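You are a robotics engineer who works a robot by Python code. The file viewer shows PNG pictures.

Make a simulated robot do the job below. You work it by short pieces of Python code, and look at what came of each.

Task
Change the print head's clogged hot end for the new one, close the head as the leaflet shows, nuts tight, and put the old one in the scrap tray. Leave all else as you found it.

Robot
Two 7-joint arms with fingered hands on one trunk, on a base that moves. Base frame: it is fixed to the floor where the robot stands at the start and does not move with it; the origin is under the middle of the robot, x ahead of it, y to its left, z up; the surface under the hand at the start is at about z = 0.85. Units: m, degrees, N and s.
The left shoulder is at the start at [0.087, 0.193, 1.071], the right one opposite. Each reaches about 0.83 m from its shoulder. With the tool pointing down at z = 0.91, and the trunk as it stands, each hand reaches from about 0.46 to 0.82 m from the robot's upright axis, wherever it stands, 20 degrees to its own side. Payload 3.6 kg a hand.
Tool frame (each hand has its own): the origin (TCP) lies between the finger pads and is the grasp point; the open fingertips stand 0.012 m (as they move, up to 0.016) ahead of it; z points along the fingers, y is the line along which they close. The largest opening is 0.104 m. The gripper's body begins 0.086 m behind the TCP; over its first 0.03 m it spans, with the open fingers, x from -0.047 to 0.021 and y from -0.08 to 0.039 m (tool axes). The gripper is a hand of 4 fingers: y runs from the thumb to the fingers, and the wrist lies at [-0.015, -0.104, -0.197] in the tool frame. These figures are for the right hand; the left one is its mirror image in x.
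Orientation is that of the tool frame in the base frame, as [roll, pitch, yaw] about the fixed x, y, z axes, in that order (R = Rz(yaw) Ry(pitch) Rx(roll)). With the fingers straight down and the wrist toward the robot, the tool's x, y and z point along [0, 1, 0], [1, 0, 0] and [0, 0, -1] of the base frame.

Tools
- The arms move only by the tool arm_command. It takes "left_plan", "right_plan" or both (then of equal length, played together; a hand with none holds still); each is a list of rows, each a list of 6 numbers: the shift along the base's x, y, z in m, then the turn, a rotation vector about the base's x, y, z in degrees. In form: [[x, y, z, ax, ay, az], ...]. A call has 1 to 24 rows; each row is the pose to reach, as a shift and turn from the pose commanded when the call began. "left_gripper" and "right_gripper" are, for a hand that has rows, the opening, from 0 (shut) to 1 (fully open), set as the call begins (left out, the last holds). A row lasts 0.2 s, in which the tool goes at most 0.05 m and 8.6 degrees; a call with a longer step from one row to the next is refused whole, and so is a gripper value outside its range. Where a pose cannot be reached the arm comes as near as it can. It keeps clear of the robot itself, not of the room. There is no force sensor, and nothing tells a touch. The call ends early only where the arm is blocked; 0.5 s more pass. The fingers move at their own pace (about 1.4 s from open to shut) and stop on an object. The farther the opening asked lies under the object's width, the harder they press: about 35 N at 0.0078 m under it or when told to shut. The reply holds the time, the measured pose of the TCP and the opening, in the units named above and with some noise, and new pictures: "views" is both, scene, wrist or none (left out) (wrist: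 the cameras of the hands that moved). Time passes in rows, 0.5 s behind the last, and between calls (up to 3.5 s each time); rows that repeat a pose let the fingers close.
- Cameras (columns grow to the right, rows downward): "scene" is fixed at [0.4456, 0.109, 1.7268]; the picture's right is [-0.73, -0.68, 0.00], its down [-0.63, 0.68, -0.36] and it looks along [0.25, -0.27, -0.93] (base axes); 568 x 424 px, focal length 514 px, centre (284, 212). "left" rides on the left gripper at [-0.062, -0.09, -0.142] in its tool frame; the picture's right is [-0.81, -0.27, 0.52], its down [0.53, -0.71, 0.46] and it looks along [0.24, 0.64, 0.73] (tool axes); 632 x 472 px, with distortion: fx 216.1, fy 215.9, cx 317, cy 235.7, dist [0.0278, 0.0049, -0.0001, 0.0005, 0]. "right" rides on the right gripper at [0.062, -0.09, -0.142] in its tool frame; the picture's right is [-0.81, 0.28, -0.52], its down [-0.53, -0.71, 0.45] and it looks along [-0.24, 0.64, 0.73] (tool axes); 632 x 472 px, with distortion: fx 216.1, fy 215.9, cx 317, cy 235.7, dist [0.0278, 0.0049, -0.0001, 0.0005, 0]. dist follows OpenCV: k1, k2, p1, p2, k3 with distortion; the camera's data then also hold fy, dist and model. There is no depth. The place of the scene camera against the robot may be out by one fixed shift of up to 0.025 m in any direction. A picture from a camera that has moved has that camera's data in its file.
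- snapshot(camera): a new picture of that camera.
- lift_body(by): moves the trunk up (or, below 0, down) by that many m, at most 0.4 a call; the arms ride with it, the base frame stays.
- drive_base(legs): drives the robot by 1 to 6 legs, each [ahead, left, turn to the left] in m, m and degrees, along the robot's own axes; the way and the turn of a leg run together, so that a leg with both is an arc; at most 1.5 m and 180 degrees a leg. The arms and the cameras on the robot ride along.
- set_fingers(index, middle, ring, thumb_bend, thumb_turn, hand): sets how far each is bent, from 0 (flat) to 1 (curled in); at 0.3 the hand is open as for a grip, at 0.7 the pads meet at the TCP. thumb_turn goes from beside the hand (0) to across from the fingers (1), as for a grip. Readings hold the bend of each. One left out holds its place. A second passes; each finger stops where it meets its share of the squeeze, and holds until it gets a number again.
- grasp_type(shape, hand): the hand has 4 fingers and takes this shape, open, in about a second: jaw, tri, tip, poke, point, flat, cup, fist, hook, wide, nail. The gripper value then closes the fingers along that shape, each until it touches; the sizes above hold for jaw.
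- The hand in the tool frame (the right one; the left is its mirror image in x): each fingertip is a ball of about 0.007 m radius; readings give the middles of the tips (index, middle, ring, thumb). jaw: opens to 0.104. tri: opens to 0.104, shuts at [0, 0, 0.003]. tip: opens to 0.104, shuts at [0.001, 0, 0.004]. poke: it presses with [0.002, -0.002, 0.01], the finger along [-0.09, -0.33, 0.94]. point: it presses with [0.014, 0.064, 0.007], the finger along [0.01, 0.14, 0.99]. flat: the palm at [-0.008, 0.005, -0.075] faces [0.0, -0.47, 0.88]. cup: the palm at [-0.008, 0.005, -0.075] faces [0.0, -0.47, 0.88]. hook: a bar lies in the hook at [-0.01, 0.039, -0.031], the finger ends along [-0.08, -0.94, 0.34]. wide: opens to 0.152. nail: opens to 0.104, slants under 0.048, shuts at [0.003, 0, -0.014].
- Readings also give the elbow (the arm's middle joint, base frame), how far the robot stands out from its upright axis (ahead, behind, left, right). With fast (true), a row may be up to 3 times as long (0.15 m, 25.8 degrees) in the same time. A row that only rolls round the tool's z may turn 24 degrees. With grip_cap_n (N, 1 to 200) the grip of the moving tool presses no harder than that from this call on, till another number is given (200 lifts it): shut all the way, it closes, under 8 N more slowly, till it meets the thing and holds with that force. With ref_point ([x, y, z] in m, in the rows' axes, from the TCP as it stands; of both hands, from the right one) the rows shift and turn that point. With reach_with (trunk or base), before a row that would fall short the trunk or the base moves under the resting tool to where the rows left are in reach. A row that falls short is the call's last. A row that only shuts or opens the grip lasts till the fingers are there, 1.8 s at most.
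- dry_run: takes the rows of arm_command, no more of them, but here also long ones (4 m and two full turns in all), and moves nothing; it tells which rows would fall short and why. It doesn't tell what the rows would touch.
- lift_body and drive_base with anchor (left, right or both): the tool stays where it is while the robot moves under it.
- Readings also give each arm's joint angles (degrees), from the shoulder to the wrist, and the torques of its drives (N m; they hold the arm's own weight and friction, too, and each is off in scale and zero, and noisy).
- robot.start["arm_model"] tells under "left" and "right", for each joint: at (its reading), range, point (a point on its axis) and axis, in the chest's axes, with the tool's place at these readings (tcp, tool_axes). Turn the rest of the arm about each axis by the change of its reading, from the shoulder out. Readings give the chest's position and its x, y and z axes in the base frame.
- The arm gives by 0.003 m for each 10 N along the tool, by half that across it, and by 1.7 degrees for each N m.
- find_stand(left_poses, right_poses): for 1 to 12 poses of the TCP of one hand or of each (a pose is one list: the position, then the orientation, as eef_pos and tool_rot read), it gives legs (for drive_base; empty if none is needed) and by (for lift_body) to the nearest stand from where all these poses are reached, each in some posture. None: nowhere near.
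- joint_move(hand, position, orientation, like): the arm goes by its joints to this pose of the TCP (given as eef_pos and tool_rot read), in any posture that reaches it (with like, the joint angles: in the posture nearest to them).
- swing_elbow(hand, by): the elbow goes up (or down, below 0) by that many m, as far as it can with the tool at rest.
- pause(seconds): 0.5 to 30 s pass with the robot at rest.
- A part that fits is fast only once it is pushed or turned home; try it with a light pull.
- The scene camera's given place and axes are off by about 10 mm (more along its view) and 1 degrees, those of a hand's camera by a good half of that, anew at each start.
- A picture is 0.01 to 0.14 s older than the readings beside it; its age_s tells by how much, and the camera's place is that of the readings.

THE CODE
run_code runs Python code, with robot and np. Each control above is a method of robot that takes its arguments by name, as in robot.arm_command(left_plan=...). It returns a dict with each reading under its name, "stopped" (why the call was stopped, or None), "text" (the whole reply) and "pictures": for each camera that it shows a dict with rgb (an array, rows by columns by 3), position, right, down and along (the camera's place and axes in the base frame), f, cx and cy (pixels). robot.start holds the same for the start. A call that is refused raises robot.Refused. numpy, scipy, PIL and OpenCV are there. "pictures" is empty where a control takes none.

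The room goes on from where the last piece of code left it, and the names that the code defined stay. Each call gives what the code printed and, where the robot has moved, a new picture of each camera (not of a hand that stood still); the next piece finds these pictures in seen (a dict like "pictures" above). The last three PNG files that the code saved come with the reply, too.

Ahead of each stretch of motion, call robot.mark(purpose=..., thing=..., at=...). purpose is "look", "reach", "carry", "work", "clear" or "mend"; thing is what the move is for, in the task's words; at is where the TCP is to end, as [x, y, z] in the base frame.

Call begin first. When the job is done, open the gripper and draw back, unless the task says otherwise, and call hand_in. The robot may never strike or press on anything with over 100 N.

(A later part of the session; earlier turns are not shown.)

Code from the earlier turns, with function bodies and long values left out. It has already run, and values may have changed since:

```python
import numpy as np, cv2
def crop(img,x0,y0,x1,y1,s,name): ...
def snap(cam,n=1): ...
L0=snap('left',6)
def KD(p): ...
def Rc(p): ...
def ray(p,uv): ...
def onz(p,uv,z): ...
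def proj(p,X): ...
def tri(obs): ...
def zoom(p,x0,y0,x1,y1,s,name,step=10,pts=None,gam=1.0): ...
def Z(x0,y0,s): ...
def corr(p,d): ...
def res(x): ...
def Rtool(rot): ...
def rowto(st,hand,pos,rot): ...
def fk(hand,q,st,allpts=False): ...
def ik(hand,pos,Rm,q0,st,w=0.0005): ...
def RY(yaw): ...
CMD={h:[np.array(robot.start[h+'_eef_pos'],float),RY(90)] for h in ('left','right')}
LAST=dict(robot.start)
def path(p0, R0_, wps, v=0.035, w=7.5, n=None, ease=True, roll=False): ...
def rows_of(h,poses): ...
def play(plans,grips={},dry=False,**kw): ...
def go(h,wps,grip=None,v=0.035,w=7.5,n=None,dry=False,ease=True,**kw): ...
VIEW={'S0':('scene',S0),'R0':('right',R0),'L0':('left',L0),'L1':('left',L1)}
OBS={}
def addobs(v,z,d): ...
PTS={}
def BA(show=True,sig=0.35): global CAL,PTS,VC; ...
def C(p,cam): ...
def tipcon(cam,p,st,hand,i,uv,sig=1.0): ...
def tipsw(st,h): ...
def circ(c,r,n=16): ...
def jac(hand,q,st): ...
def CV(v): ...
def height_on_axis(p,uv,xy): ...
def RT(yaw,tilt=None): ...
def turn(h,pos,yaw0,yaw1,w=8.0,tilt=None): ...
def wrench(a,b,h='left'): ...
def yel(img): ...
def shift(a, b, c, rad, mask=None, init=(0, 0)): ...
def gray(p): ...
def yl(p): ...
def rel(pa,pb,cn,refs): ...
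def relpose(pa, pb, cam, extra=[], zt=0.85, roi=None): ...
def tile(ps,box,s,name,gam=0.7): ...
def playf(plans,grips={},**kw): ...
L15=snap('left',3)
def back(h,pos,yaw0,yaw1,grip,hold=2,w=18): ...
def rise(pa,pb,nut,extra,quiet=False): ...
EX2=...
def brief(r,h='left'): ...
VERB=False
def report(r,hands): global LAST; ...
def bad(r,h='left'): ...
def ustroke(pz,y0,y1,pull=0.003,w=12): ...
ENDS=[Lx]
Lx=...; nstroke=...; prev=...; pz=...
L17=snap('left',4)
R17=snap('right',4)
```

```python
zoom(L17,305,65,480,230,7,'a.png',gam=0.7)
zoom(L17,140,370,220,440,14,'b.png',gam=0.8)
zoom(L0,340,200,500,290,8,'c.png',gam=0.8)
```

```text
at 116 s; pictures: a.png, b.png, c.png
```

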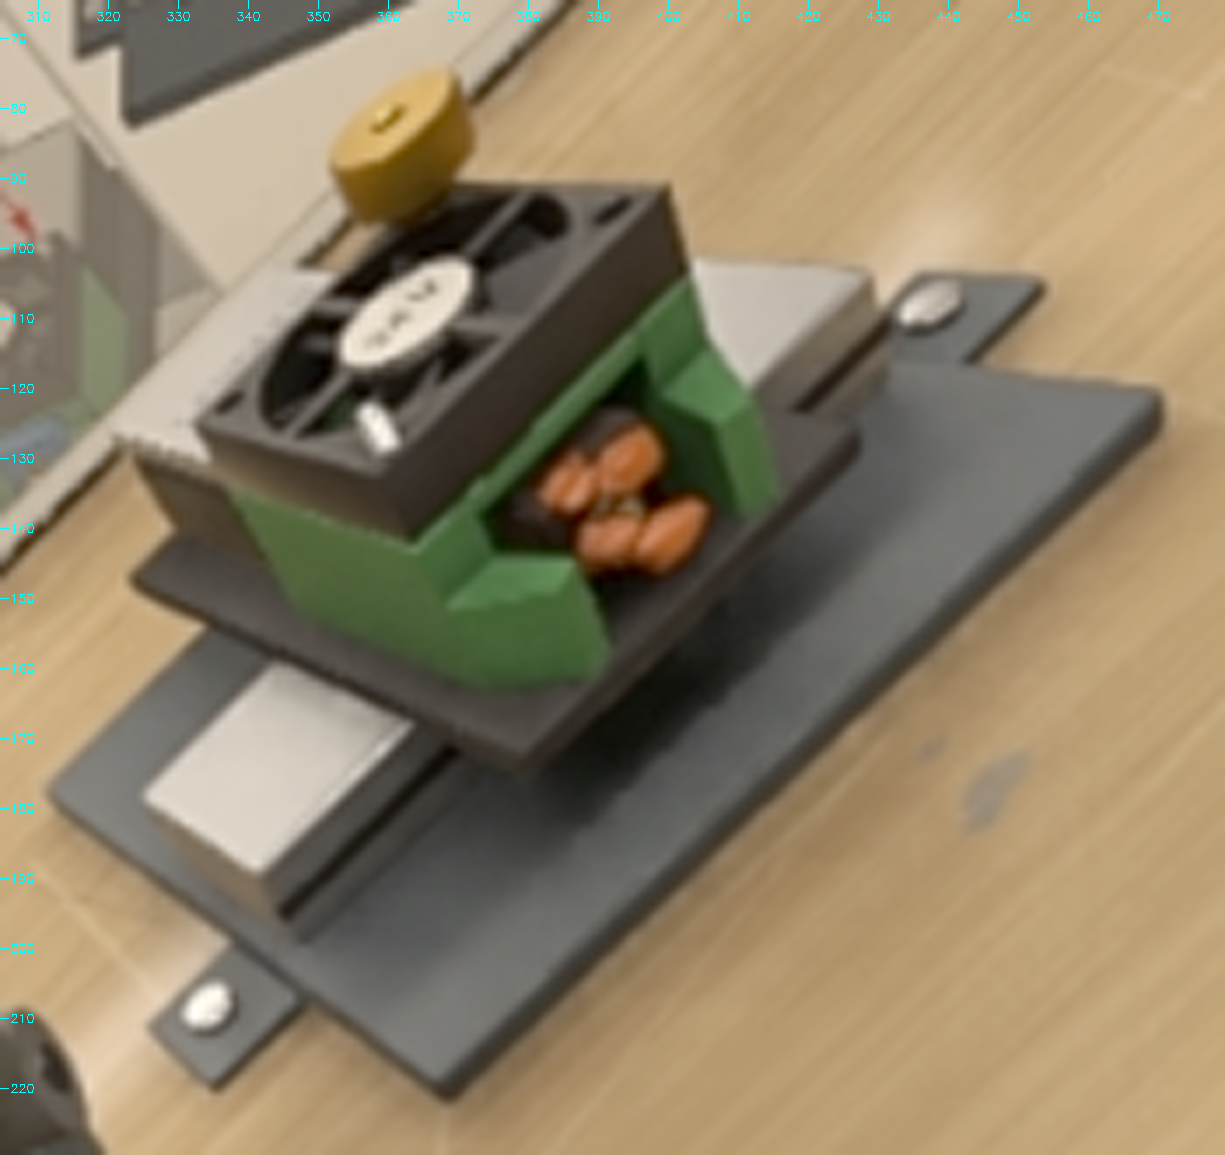

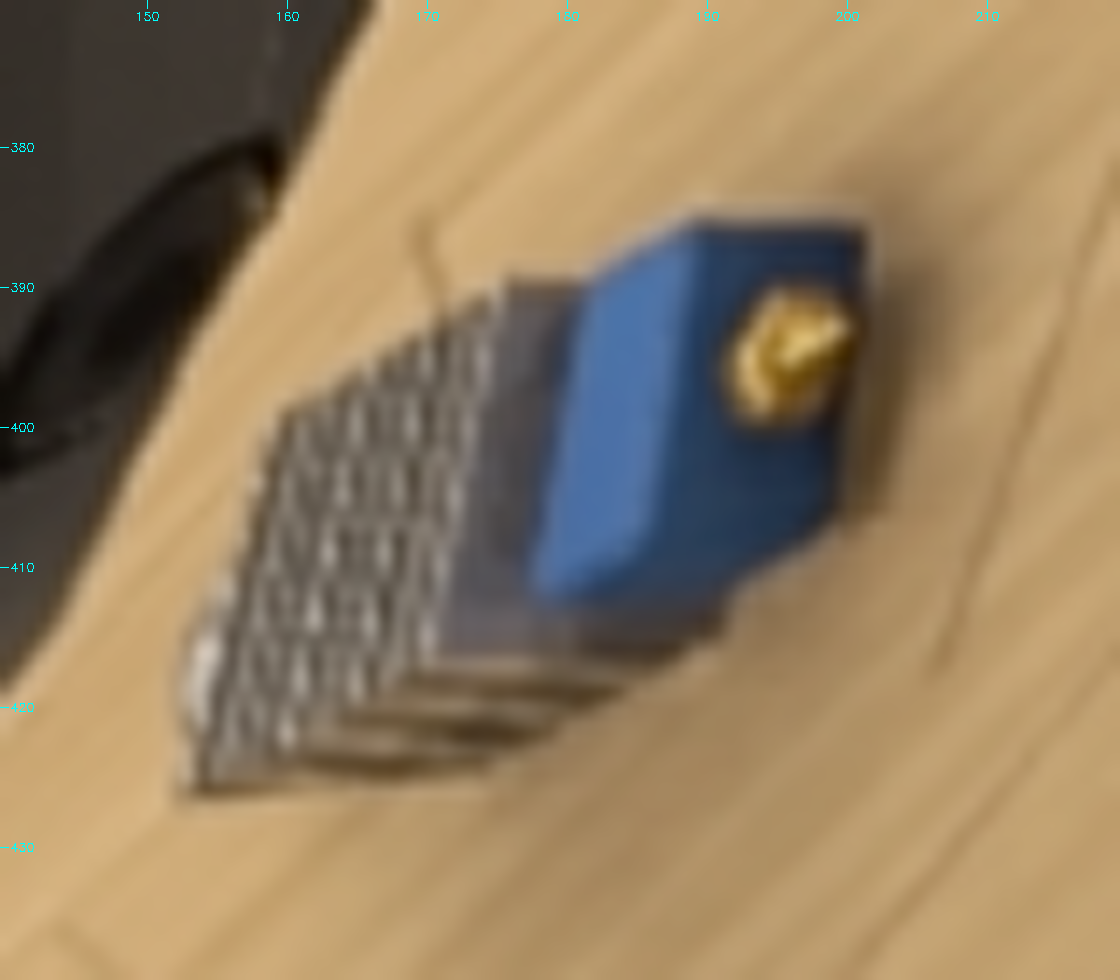

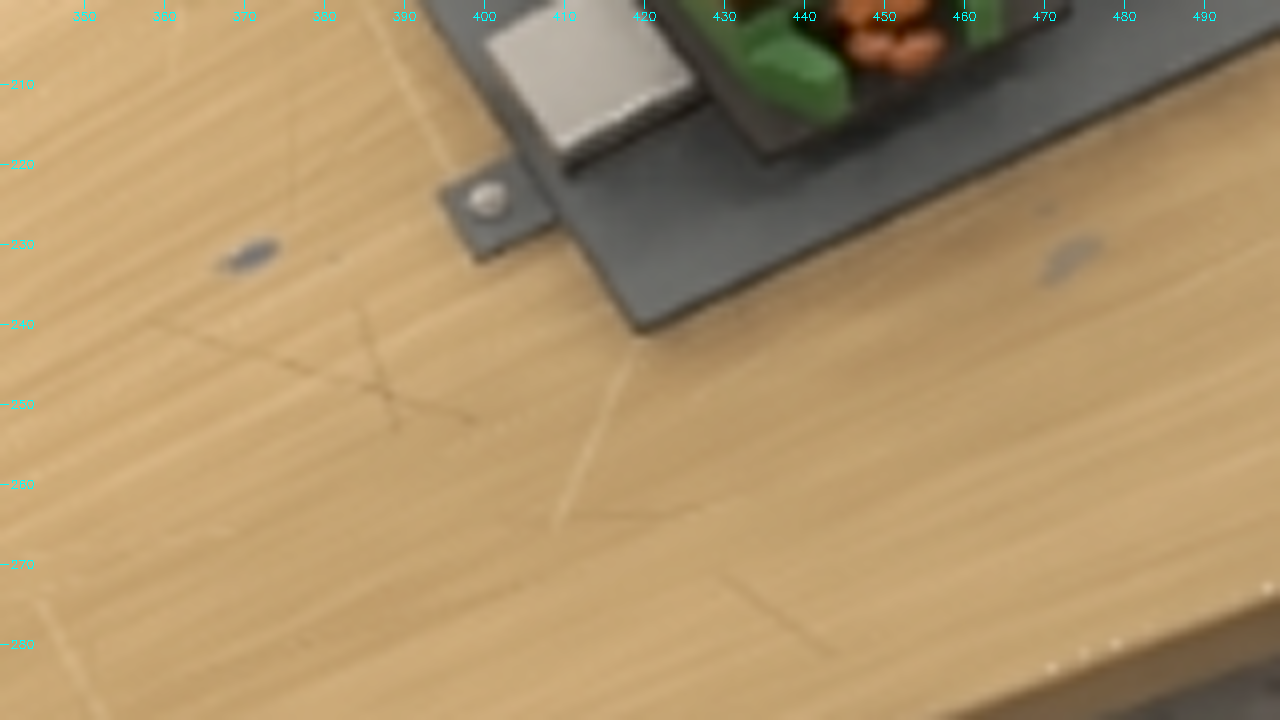

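```python
VIEW['L17']=('left',L17)
addobs('L17',Z(305,65,7),dict(nutB=(387,119),hub=(406,315),hole_fl=(229,402),hole_nr=(614,211),plate_nl=(440,1080),plate_nr=(1160,392),plate_fl=(47,788),car_nl=(524,757),car_nr=(856,432),blkR_nr=(868,270),blkL_nl=(259,872),screwL=(208,1005),screwR=(930,302),grey1=(994,791),grey2=(932,748),fan_nl=(383,467),fan_nr=(668,184),fan_fl=(195,424),studA=(368,408),duct_nl=(417,545),duct_nr=(690,277),duct_fl=(229,486)))
addobs('L0',Z(340,200,8),dict(grey1=(1070,259),blue=(253,255)))
addobs('L6',Z(310,190,5),dict(grey1=(392,947),grey2=(426,888),fan_fl=(303,296),fan_nr=(471,672)))
addobs('L2',Z(270,190,7),dict(grey1=(945,531),grey2=(876,551),fan_nr=(497,453)))
addobs('L3',Z(280,215,9),dict(grey1=(1027,349),grey2=(932,380)))
addobs('L1',Z(300,200,8),dict(grey1=(923,592),fan_nr=(591,263)))
addobs('S0',Z(190,205,8),dict(grey1=(873,848),grey2=(843,792)))
addobs('R0',Z(65,150,8),dict(grey1=(385,827),grey2=(466,783),fan_nr=(706,500),fan_fl=(674,168)))
OBS[('R0','blue')]=Z(0,100,7)(537,371)
BA()
P17=CV('L17');fz=PTS['hub'][2]
print('stud top',height_on_axis(P17,OBS[('L17','studA')],PTS['nutA']))
for k in ('nl','nr','fl'):
    f=onz(P17,OBS[('L17','fan_'+k)],fz);print(k,np.round(f,4),height_on_axis(P17,OBS[('L17','duct_'+k)],f))
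print(np.round([onz(P17,Z(140,370,14)(*u),z) for u,z in (((868,225),0.85),((510,275),0.87),((430,660),0.87),((185,795),0.87),((285,412),0.87),((850,325),0.86))],4))
```

```text
[[-17.76   1.24  31.41  -0.13  -0.15  -0.75]
 [  0.39   0.3   -6.63  -0.22  -0.08   0.15]
 [ -7.54   1.57  -0.48  -0.06  -0.25   0.14]] cost 76.5 n 356
sd [[3.42, 3.55, 2.66, 0.25, 0.24, 0.19], [1.42, 1.55, 1.49, 0.2, 0.19, 0.18], [0.66, 0.66, 0.95, 0.11, 0.1, 0.12]]
S0 rms 0.18 [-0.01  0.    0.01 -0.   -0.   -0.  ] []
R0 rms 0.22 [ 0.03 -0.02 -0.01 -0.    0.01  0.01] []
L0 rms 0.23 [ 0.07 -0.01  0.03 -0.    0.01  0.01] []
L1 rms 0.25 [ 0.02  0.27 -0.22 -0.02  0.03 -0.01] []
L2 rms 0.37 [-0.05 -0.35  0.24  0.03 -0.05 -0.06] [('blkL_nl', [0.0, -1.0]), ('fan_nr', [0.8, -0.6])]
L3 rms 0.27 [-0.11  0.39  0.08 -0.08 -0.02  0.02] []
L6 rms 0.22 [ 0.11  0.06  0.08 -0.01  0.02  0.03] []
L17 rms 0.22 [-0.23 -0.06 -0.26  0.02 -0.01  0.01] []
blkL_nl [0.6242 0.0507 0.8756] [0.4 0.3 1.2]
blkR_fr [ 0.653  -0.0803  0.8749] [0.6 0.5 1.4]
blkR_nr [ 0.6147 -0.0776  0.8751] [0.5 0.4 1.2]
blue [0.6633 0.1246 0.8483] [1.  0.9 1.8]
car_nl [0.5915 0.0202 0.8814] [0.3 0.3 1.2]
car_nr [ 0.5869 -0.0419  0.881 ] [0.4 0.4 1.2]
ext_fl [7.041e-01 2.000e-04 9.077e-01] [0.6 0.5 1.2]
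ext_fr [ 0.7015 -0.04    0.9068] [0.7 0.5 1.3]
fan_fl [0.655  0.0087 0.9202] [0.4 0.4 1.2]
fan_nr [ 0.6019 -0.0364  0.9209] [0.4 0.4 1.1]
grey1 [ 0.5534 -0.0167  0.8485] [0.3 0.3 1.2]
grey2 [ 0.5653 -0.0203  0.8492] [0.3 0.3 1.2]
hole_fl [0.6501 0.0045 0.921 ] [0.4 0.4 1.2]
hole_nr [ 0.6068 -0.0323  0.9211] [0.3 0.3 1.1]
hub [ 0.6283 -0.0139  0.9209] [0.4 0.3 1.1]
nutA [0.6102 0.0078 0.9339] [0.3 0.3 1.2]
nutB [ 0.647  -0.0354  0.9335] [0.4 0.4 1.1]
plate_fl [0.7226 0.0479 0.8554] [0.6 0.5 1.2]
plate_fr [ 0.7118 -0.0904  0.8551] [0.7 0.6 1.2]
plate_nl [0.5846 0.0592 0.8551] [0.3 0.3 1.2]
plate_nr [ 0.5735 -0.0791  0.8551] [0.4 0.4 1.2]
redspot [ 0.5714 -0.3363  0.8483] [1.1 2.1 2.1]
screwL [0.6355 0.0678 0.8549] [0.5 0.4 1.3]
screwR [ 0.6218 -0.0959  0.8549] [0.5 0.5 1.3]
stud top (np.float64(0.9259424229420733), array([-0.06698618,  0.03188212]))
nl [0.6061 0.0117 0.9209] (np.float64(0.9084554539823976), array([ 0.44193419, -0.21467316]))
nr [ 0.6016 -0.0366  0.9209] (np.float64(0.90831185518645), array([ 0.55116588, -0.15578487]))
fl [0.6534 0.0093 0.9209] (np.float64(0.9095543337954458), array([ 0.15490718, -0.08864371]))
[[0.6024 0.3133 0.85  ]
 [0.607  0.3246 0.87  ]
 [0.5864 0.3321 0.87  ]
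 [0.5952 0.356  0.87  ]
 [0.6152 0.3481 0.87  ]
 [0.5876 0.3043 0.86  ]]
at 116 s; pictures: none, as the robot has not moved
```

```python
r=play({'left':[(np.array([0.55,0.125,z]),RT(70)) for z in (0.880,0.870,0.864,0.8615,0.8615)]})
L18=snap('left',2);ST18=dict(LAST)
robot.mark(purpose='clear',thing='near nut',at=[0.55,0.125,0.90])
r=play({'left':[tuple(CMD['left'])]*3},{'left':0.30})
L19=snap('left',3);ST19=dict(LAST)
tile([L17,L18,L19],(300,245,360,310),8,'a.png')
```

```text
left t 117.3 pos [0.5485, 0.1254, 0.8639] rot [176.1, 0.2, 70.1] err mm [-1.5  0.4  2.4] deg [-0.2  0.2  0.1] w 0.0149
   tips [[-8.8, 12.4, 3.9], [9.6, 11.7, 3.8], [24.8, -3.8, -66.3], [-0.4, -15.0, 2.0]] tq [11.36, -1.95, 5.52, -3.29, -0.32, 0.33, 0.11]
left t 119.2 pos [0.5504, 0.1235, 0.8643] rot [175.9, 0.2, 70.2] err mm [ 0.4 -1.5  2.8] deg [-0.2 -0.   0.2] w 0.0337
   tips [[-9.1, 22.3, 3.7], [9.3, 23.4, 4.4], [24.9, -7.4, -54.7], [0.0, -27.0, 2.1]] tq [9.58, -1.88, 3.57, -2.92, 0.18, -0.33, -0.04]
at 119 s; pictures: scene, left, a.png
```

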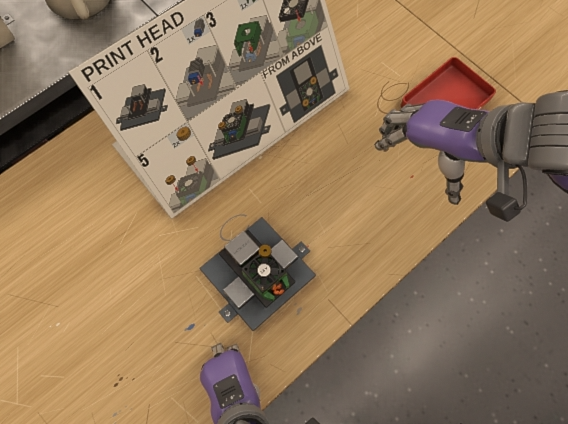

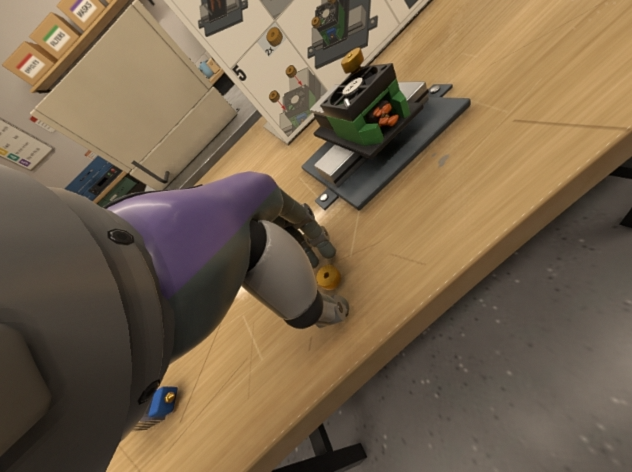

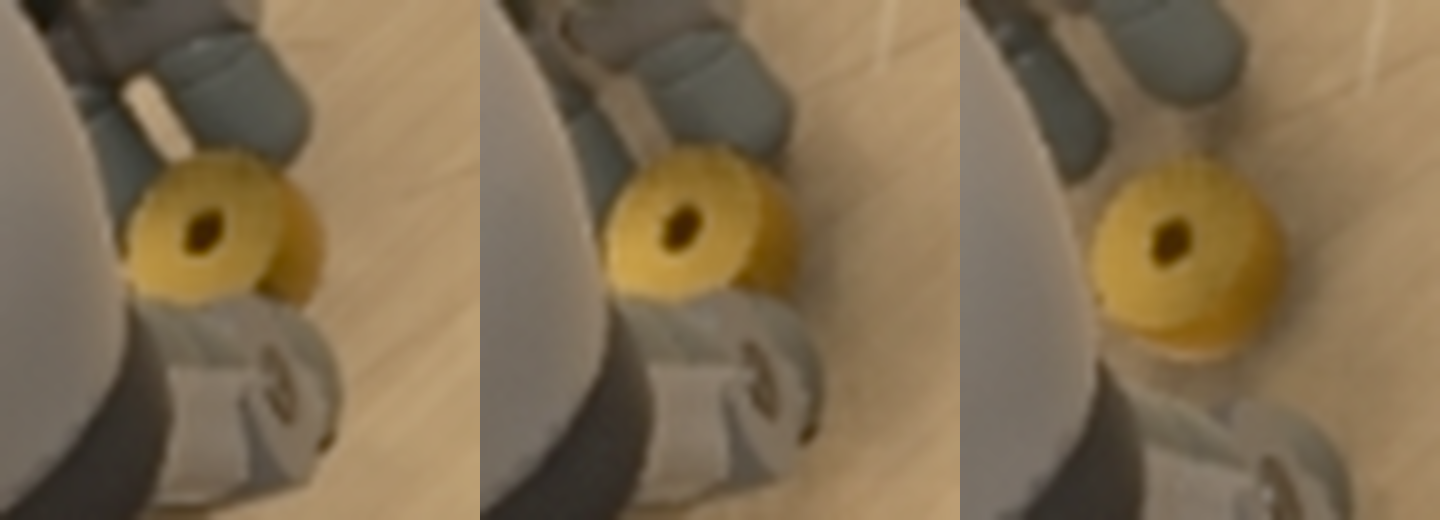

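```python
B=PTS['nutB'].copy();TILT=-1.5
play({'left':[(np.array([0.55,0.125,0.95]),RT(70))]+[(np.array([B[0],B[1],0.937]),RT(a)) for a in [20,10,5,0,-3,-6,-10]]},dry=True)
play({'left':[(np.array([0.55,0.125,0.95]),RT(70))]+[(np.array([B[0],B[1],0.937]),RT(a)) for a in [20,0,40,80,120,140,145,150,155,160]]},dry=True)
robot.mark(purpose='reach',thing='far nut',at=[float(B[0]),float(B[1]),0.936])
r=go('left',[([0.55,0.125,0.89],RT(70,-4)),([0.575,0.085,0.955],RT(48)),([0.63,-0.01,0.968],RT(12)),([B[0],B[1],0.957],RT(0))],v=0.03,w=8.2)
L20=snap('left',4);ST20=dict(LAST)
zoom(L20,280,215,430,365,7,'a.png',gam=0.7,pts=proj(C(L20,'left'),np.r_[tipsw(LAST,'left'),[PTS[k] for k in ('nutB','hole_nr','hole_fl','hub')]]))
```

```text
left hand would fall short: row 8 (row 8: the arm is stretched; short by 0.001 m and 4.0 degrees; no clear posture reaches the last pose from here; it does with the base 0.1 m ahead and 0.0 to the left; it does with the tool turned by [-3.0, -15.0, 0.0] degrees about the base axes; with reach_with the robot looks for a place from which the rows are in reach)
left hand would fall short: row 11 (row 11: the arm would meet the robot's body; short by 0.0 m and 5.0 degrees; no clear posture reaches the last pose from here; it does with the base 0.1 m ahead and 0.0 to the left; it does with the tool turned by [-5.0, -14.0, 0.0] degrees about the base axes; with reach_with the robot looks for a place from which the rows are in reach)
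left t 121.9 pos [0.6452, -0.0355, 0.956] rot [178.5, 0.1, 0.0] err mm [-1.8 -0.1 -1. ] deg [-0.   0.1 -0. ] w 0.0298
   tips [[-9.1, 22.3, 3.7], [9.3, 23.4, 4.4], [24.9, -7.4, -54.7], [-0.5, -24.2, 3.3]] tq [19.35, 0.26, 2.92, -2.9, 0.49, 0.28, 0.22]
at 122 s; pictures: scene, left, a.png
```

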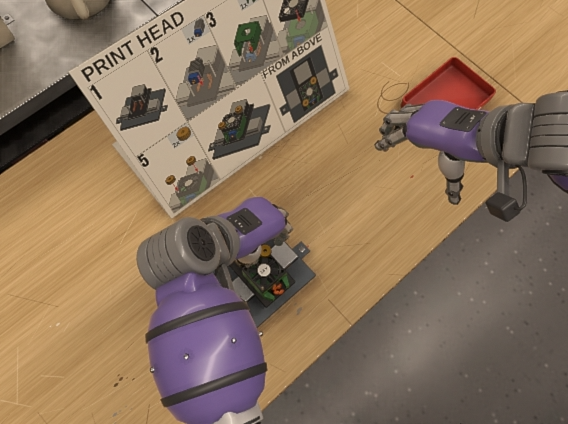

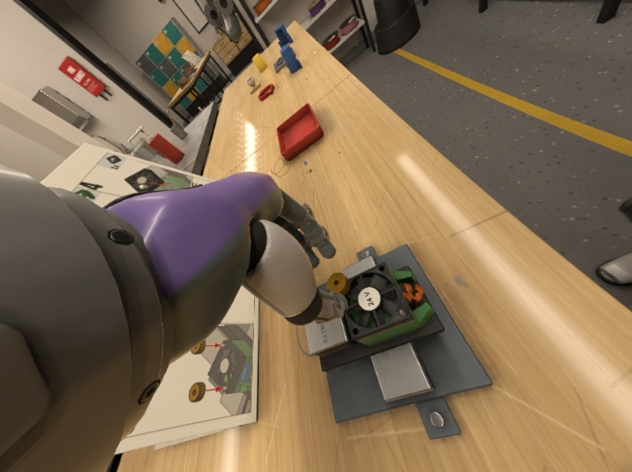

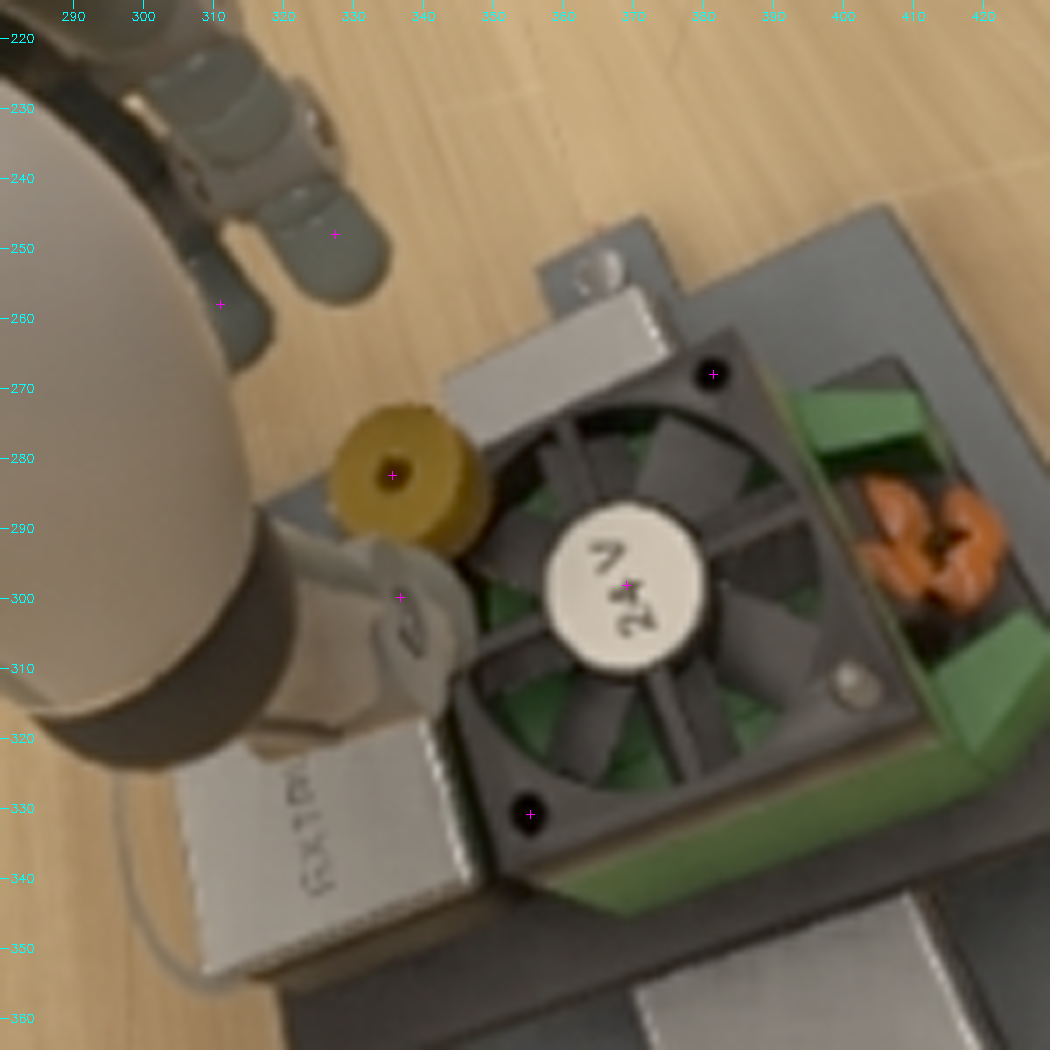

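```python
pB=np.array([0.6479,-0.0350,0.9366])
r=go('left',[(pB,RT(-2))],v=0.01)
LB0=snap('left',3);STB0=dict(LAST)
robot.mark(purpose='work',thing='far nut',at=[float(a) for a in pB])
def ustroke(pz,y0,y1,pull=0.001,w=12,cap=9,pend=None):
    pe=pz if pend is None else pend
    ps=turn('left',pe+[0,0,min(pull,0.0005)],y0,y1,w=w)
    ps[-2]=(ps[-2][0]+[0,0,(pull-0.0005)*0.5],ps[-2][1]);ps[-1]=(pe+[0,0,pull],ps[-1][1])
    return playf({'left':[(pz,RT(y0))]*4+ps},{'left':0.10},grip_cap_n=cap)
r=ustroke(pB,-2,150,0.0005,w=10,cap=11,pend=pB+[-0.0003,0.0003,0])
LB1=snap('left',3)
if not bad(r) and r['left_grip_width']>0.011:
    r=back('left',pB,150,-2,0.29)
    LB2=snap('left',3)
    EXB=[(PTS[k],6) for k in ('plate_nl','plate_nr','plate_fl','car_nl','car_nr','screwL','blkL_nl','hole_nr','hole_fl','fan_nr')]+[(PTS['hub'],10)]
    rise(LB0,LB2,'nutB',EXB)
    tile([LB0,LB1,LB2],(300,240,370,315),7,'a.png')
else: tile([LB0,LB1],(300,240,370,315),7,'a.png')
```

```text
left t 123.0 pos [0.6466, -0.0353, 0.9359] rot [178.4, 0.1, -1.8] err mm [-1.3 -0.3 -0.7] deg [-0.1  0.1  0.2] w 0.0298
   tips [[-9.1, 22.3, 3.7], [9.3, 23.4, 4.4], [24.9, -7.4, -54.7], [-0.5, -24.2, 3.3]] tq [19.27, -0.46, 3.11, -2.35, 0.44, 0.2, 0.22]
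left t 128.3 pos [0.6471, -0.0354, 0.9368] rot [178.5, 0.2, 149.8] err mm [-0.5 -0.7 -0.3] deg [-0.1 -0.2 -0.2] w 0.0139
   tips [[-7.9, 12.7, 3.0], [9.1, 11.3, 2.5], [24.9, -4.2, -64.9], [0.4, -15.5, 2.4]] tq [18.02, 1.37, 1.33, -4.9, -1.53, -0.01, 0.3]
left t 132.2 pos [0.6491, -0.0343, 0.9358] rot [178.4, 0.0, -2.0] err mm [ 1.2  0.7 -0.8] deg [-0.1  0.   0. ] w 0.0292
   tips [[-7.7, 21.4, 3.6], [9.2, 22.4, 4.2], [24.6, -7.2, -55.7], [0.1, -23.7, 3.9]] tq [18.78, -0.57, 2.88, -0.97, 0.53, 0.27, 0.2]
n 24 med 0.091 [-0.61 -0.87  0.24  0.02 -0.04  0.11]
   outline rise mm 0.32 side px 0.13 0.13
   hole rise mm 0.13 side px 0.02 0.13
at 132 s; pictures: scene, left, a.png
```

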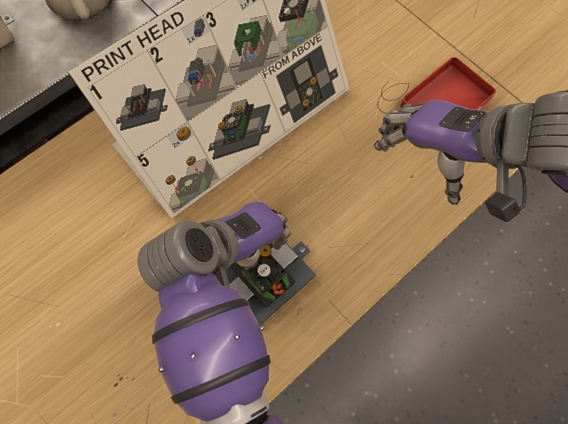

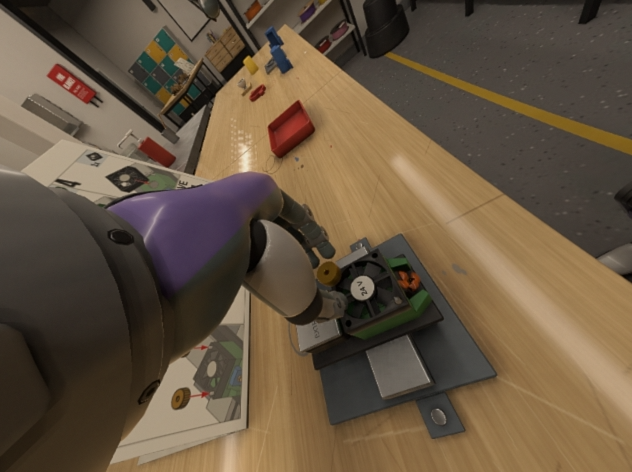

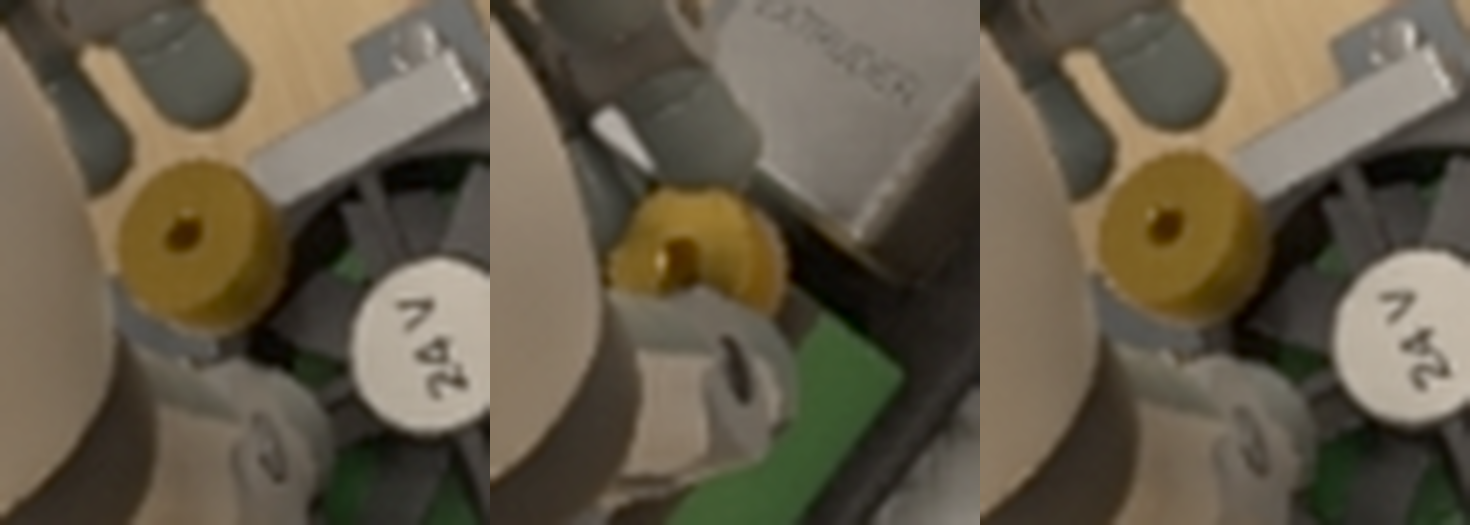

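```python
def report(r,hands):
    global LAST
    LAST=r
    if r.get('stopped'): print('STOPPED',r['stopped'])
    for h in hands:
        e=(np.array(r[h+'_eef_pos'])-CMD[h][0])*1000
        er=np.degrees((Rtool(r[h+'_tool_rot'])*CMD[h][1].inv()).as_rotvec())
        print(h,'t',r['clock'],'pos',r[h+'_eef_pos'],'rot',r[h+'_tool_rot'],'err',np.round(e,1),np.round(er,1),'w',r[h+'_grip_width'])
        if VERB: print('   tips',np.round(np.array(r[h+'_fingertips'])*1000,1).tolist(),'tq',r[h+'_joint torques'],'q',r[h+'_joint angles'])
nB=1;ENDS=[LB1]
for i in range(4):
    pz=pB+[-0.0003,0,0.0001*(nB-1)]
    r=ustroke(pz,-2,150,0.0002,w=12,cap=9,pend=pz+[0,0.0003,-0.0003]);nB+=1
    ENDS.append(snap('left',2))
    if bad(r) or r['left_grip_width']<0.011: break
    r=back('left',pz+[0,0,0.0001],150,-2,0.29)
    if bad(r): break
    Lx=snap('left',3);zz=rise(LB0,Lx,'nutB',EXB)
tile(ENDS+[Lx],(300,240,370,315),7,'a.png');print(nB)
```

```text
left t 136.9 pos [0.6461, -0.0362, 0.9369] rot [178.4, 0.2, 150.0] err [-1.5 -1.5  0.4] [-0.  -0.2  0. ] w 0.0126
left t 140.7 pos [0.6462, -0.0347, 0.9361] rot [178.3, 0.0, -2.0] err [-1.4  0.3 -0.6] [-0.2  0.   0. ] w 0.0316
n 24 med 0.069 [-1.01 -1.21  0.8   0.04  0.02  0.05]
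   outline rise mm 0.53 side px -0.01 0.11
   hole rise mm 0.67 side px -0.06 0.08
left t 145.3 pos [0.6476, -0.037, 0.9359] rot [178.5, 0.4, 149.8] err [-0.  -2.3 -0.7] [-0.2 -0.3 -0.2] w 0.0138
left t 149.2 pos [0.6478, -0.0351, 0.9355] rot [178.5, 0.2, -1.9] err [ 0.2 -0.1 -1.3] [0.  0.2 0.1] w 0.0314
n 24 med 0.082 [-1.06 -1.55 -0.36  0.12  0.02  0.07]
   outline rise mm 0.87 side px -0.04 0.14
   hole rise mm 1.0 side px -0.2 0.09
left t 154.0 pos [0.6474, -0.0356, 0.9351] rot [178.6, 0.1, 150.2] err [-0.2 -0.9 -1.6] [-0.1 -0.   0.2] w 0.0155
left t 157.8 pos [0.6471, -0.0346, 0.9353] rot [178.4, 0.0, -2.2] err [-0.5  0.4 -1.6] [-0.1  0.  -0.2] w 0.0291
n 24 med 0.08 [-1.01 -1.34 -1.03 -0.02 -0.08  0.18]
   outline rise mm 1.12 side px 0.06 0.14
   hole rise mm 1.28 side px -0.09 0.09
left t 162.5 pos [0.6458, -0.0361, 0.9372] rot [178.4, 0.1, 150.0] err [-1.8 -1.4  0.4] [ 0.  -0.1  0. ] w 0.013
left t 166.4 pos [0.6478, -0.0337, 0.9345] rot [178.4, -0.1, -2.0] err [ 0.2  1.3 -2.5] [-0.1 -0.1 -0. ] w 0.0302
n 24 med 0.091 [-0.5  -1.61  0.63  0.04  0.01  0.05]
   outline rise mm 1.42 side px 0.02 0.16
   hole rise mm 1.47 side px -0.23 0.13
5
at 166 s; pictures: scene, a.png
```

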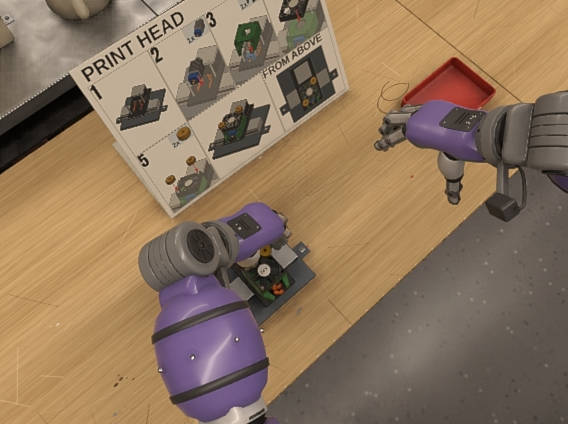

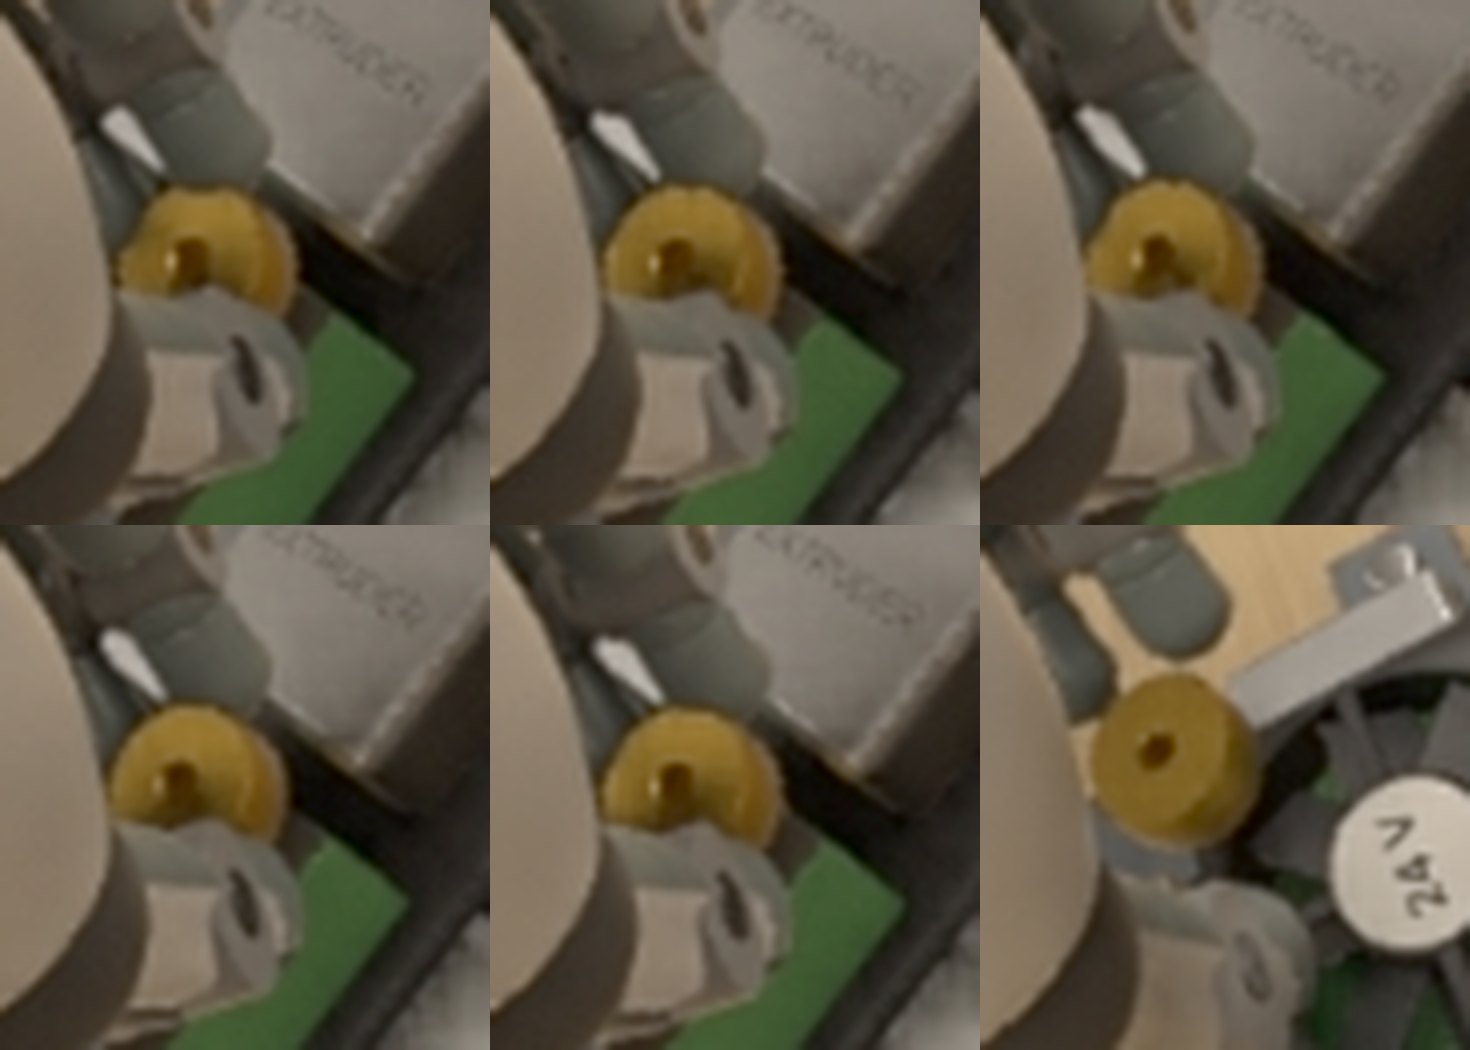

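```python
ENDS=[];ok=True
for i in range(4):
    pz=pB+[-0.0002,0,0.0006+0.0002*i]
    r=ustroke(pz,-2,150,0.0002,w=12,cap=9,pend=pz+[0,0.0005,-0.0002]);nB+=1
    ENDS.append(snap('left',2))
    if bad(r) or r['left_grip_width']<0.011: ok=False;break
    r=back('left',pz+[0,0,0.0002],150,-2,0.29)
    if bad(r): ok=False;break
    Lx=snap('left',3);zz=rise(LB0,Lx,'nutB',EXB)
if ok:
    pz=pB+[-0.0002,0,0.0014]
    r=ustroke(pz,-2,152,0.003,w=12,cap=9,pend=pz+[0,0.0005,0]);nB+=1
    ENDS.append(snap('left',3))
tile(ENDS+[Lx],(300,240,370,315),7,'a.png');print(nB)
```

```text
left t 171.0 pos [0.6465, -0.0355, 0.9374] rot [178.5, 0.3, 149.7] err [-1.2 -1.   0.2] [-0.2 -0.3 -0.3] w 0.0142
left t 174.9 pos [0.6469, -0.0344, 0.9359] rot [178.3, 0.0, -2.0] err [-0.8  0.6 -1.5] [-0.2  0.   0. ] w 0.0287
n 24 med 0.072 [ 0.64 -1.55 -0.37  0.07 -0.09  0.03]
   outline rise mm 1.7 side px -0.02 0.15
   hole rise mm 1.86 side px -0.16 0.14
left t 179.6 pos [0.6452, -0.036, 0.9362] rot [178.4, 0.3, 150.3] err [-2.5 -1.5 -1.2] [-0.1 -0.3  0.3] w 0.0123
left t 183.3 pos [0.646, -0.0357, 0.9367] rot [178.4, 0.0, -2.0] err [-1.7 -0.7 -0.9] [-0.1  0.   0. ] w 0.0316
n 20 med 0.089 [-1.01 -2.28  0.42  0.22 -0.09  0.16]
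   outline rise mm 1.73 side px 0.06 0.16
   hole rise mm 2.01 side px -0.08 0.12
left t 188.4 pos [0.6451, -0.0362, 0.9372] rot [178.7, 0.4, 149.9] err [-2.6 -1.7 -0.4] [-0.4 -0.2 -0.1] w 0.0143
left t 192.2 pos [0.6478, -0.0344, 0.9376] rot [178.4, 0.1, -1.8] err [ 0.1  0.6 -0.2] [-0.1  0.1  0.2] w 0.0301
n 23 med 0.086 [-0.34 -0.91  1.22  0.02 -0.02  0.09]
   outline rise mm 2.22 side px -0.03 0.15
   hole rise mm 2.36 side px -0.16 0.1
left t 197.0 pos [0.646, -0.0363, 0.9365] rot [178.4, 0.2, 149.8] err [-1.7 -1.8 -1.3] [-0.  -0.2 -0.2] w 0.0136
left t 200.9 pos [0.6481, -0.0359, 0.9369] rot [178.3, 0.0, -2.1] err [ 0.4 -0.9 -1.1] [-0.2  0.  -0.1] w 0.0288
n 24 med 0.068 [-1.02 -1.05  0.69 -0.01  0.11 -0.05]
   outline rise mm 2.63 side px -0.01 0.16
   hole rise mm 2.53 side px -0.07 0.09
left t 205.6 pos [0.6471, -0.0357, 0.9405] rot [178.4, 0.5, 151.9] err [-0.6 -1.2 -0.5] [-0.1 -0.5 -0.1] w 0.0133
10
at 206 s; pictures: scene, left, a.png
```

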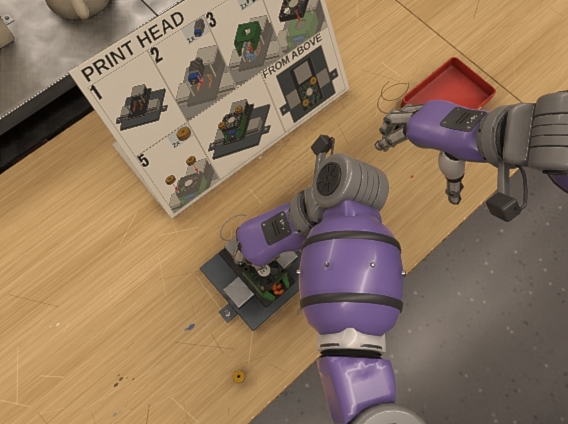

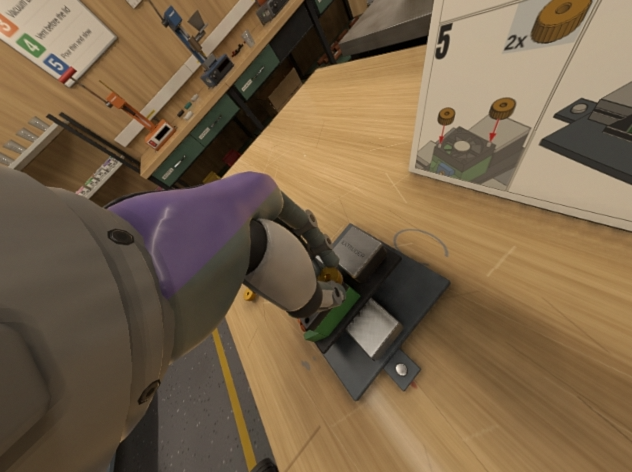

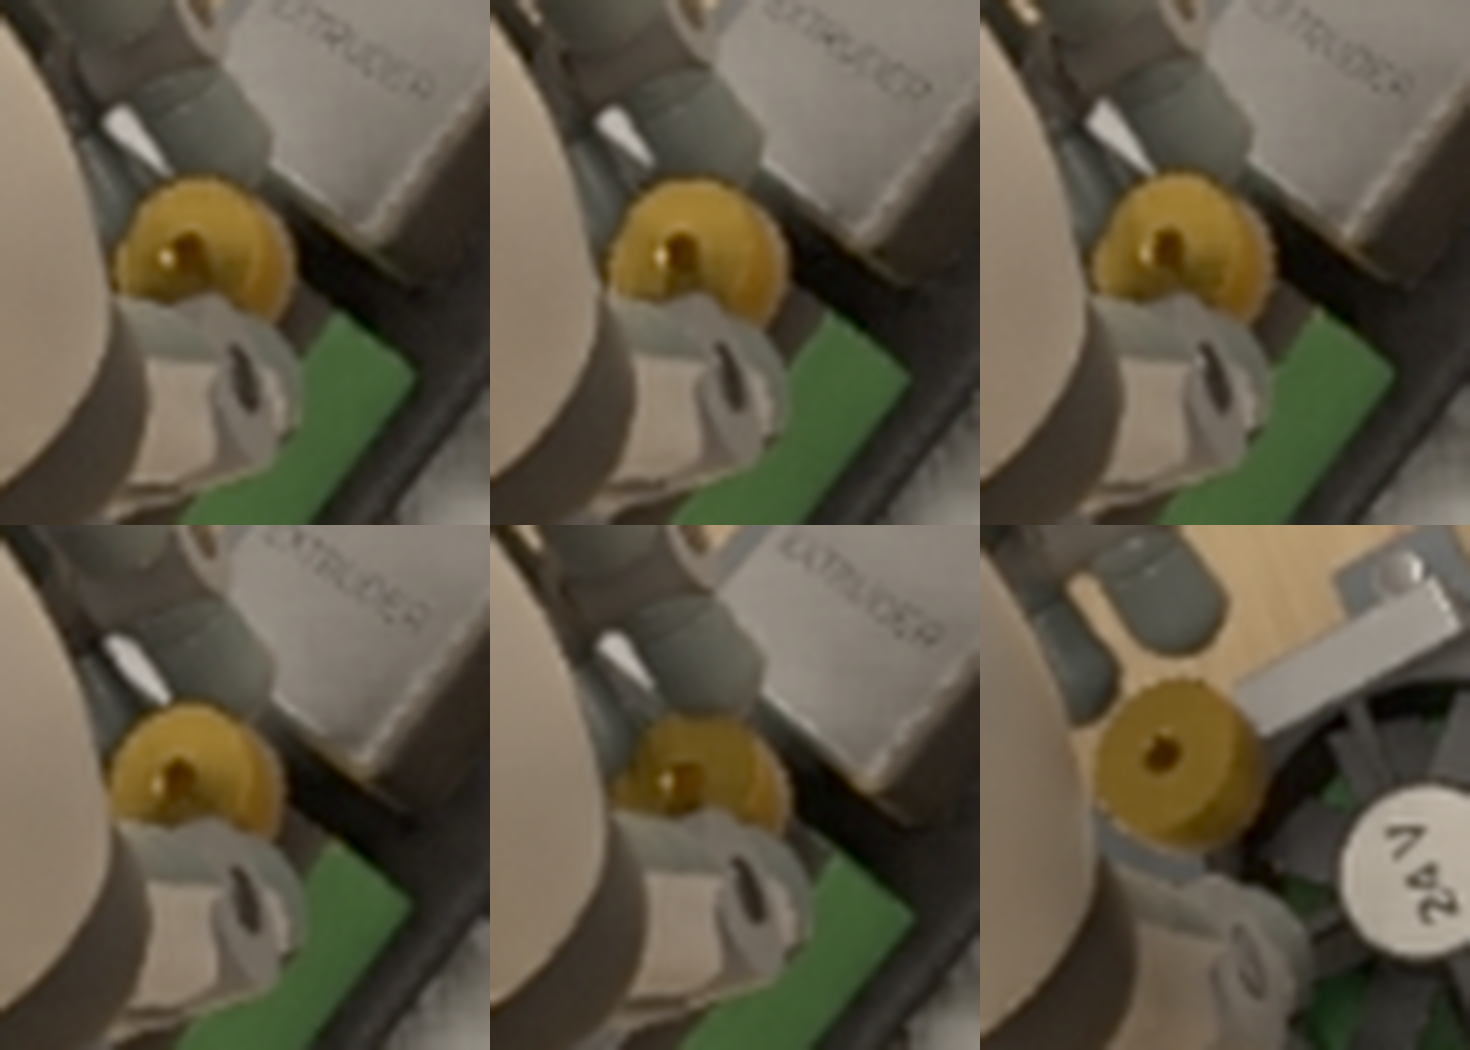

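```python
print(LAST['clock'],CMD['left'][0],CMD['left'][1].as_euler('xyz',degrees=True),nB,LAST['left_fingertips'],LAST['left_joint torques'])
EXB2=[(PTS[k],6) for k in ('plate_nr','plate_fr','car_nr','screwR','blkR_nr','blkR_fr','ext_fr','ext_fl')]
rise(ENDS[-2],ENDS[-1],'nutB',EXB2)
Lx=snap('left',3)
tile([ENDS[-2],Lx],(300,240,370,315),10,'a.png')
```

```text
205.6 [ 0.6477 -0.0345  0.941 ] [178.5   0.  152. ] 10 [[-0.0079, 0.0115, 0.004], [0.0094, 0.0097, 0.0018], [0.0248, -0.0031, -0.0664], [-0.0008, -0.016, 0.0029]] [18.75, 2.49, 1.4, -5.0, -2.02, 0.4, 0.4]
n 37 med 0.313 [ 1.59  1.53  1.93 -0.   -0.02 -0.05]
   outline rise mm 1.45 side px 1.15 0.42
   hole rise mm 0.4 side px 1.59 0.56
at 206 s; pictures: a.png
```

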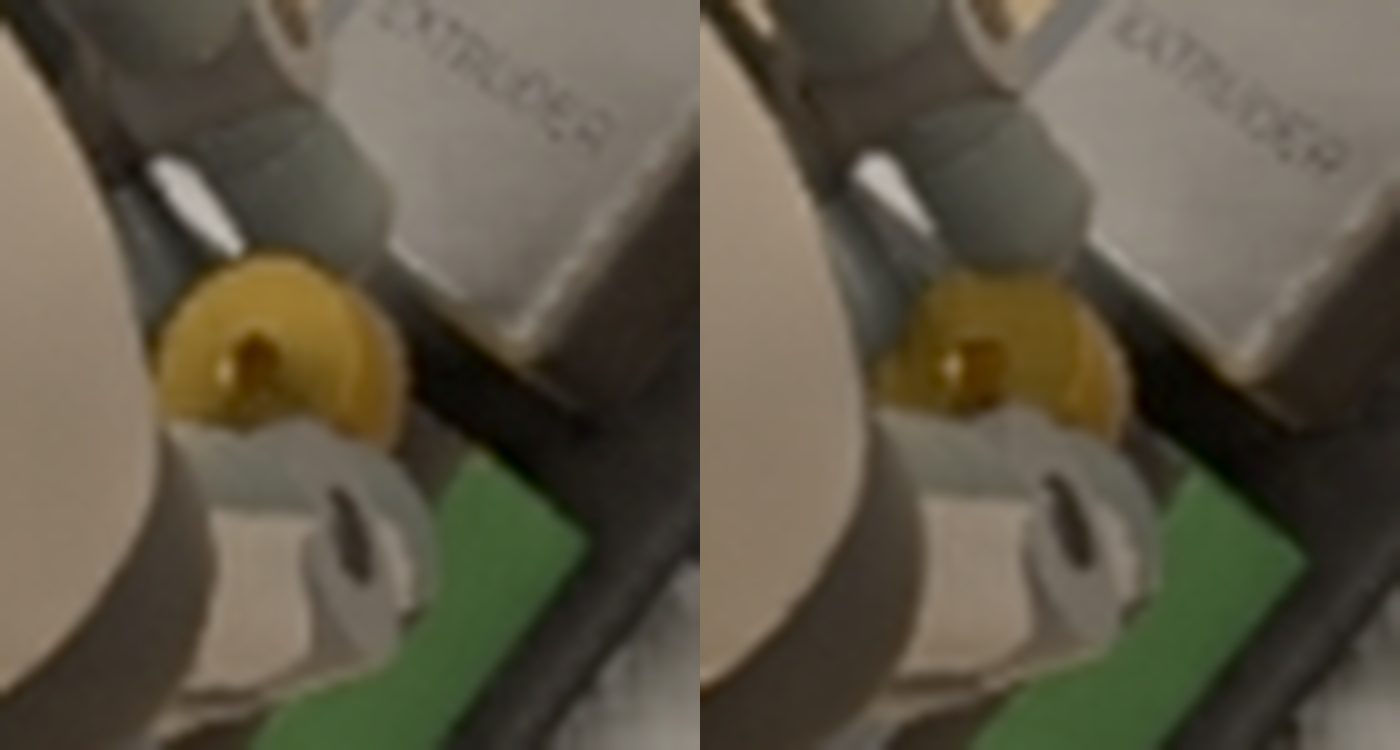

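```python
pz=pB+[-0.0002,0,0.0016]
r=back('left',pz,152,10,0.29)
Lx=snap('left',2)
r=ustroke(pz,10,125,0.0035,w=12,cap=9,pend=pz+[0,0.0005,0]);nB+=1
Ly=snap('left',3)
zoom(Ly,290,225,400,335,9,'a.png',gam=0.7,pts=proj(C(Ly,'left'),[PTS[k] for k in ('hub','hole_nr','ext_fr','car_nr')]+[PTS['nutB']+[0,0,z] for z in (0,0.003,0.006)]))
tile([Lx,Ly],(300,240,370,315),10,'b.png')
```

```text
left t 209.1 pos [0.6476, -0.0358, 0.9363] rot [178.3, 0.3, 9.6] err [-0.1 -0.8 -1.9] [-0.2  0.3 -0.4] w 0.0326
left t 213.6 pos [0.6476, -0.0344, 0.94] rot [178.4, 0.0, 125.1] err [-0.1  0.1 -1.7] [ 0.1 -0.1  0.1] w 0.014
at 214 s; pictures: scene, left, a.png, b.png
```

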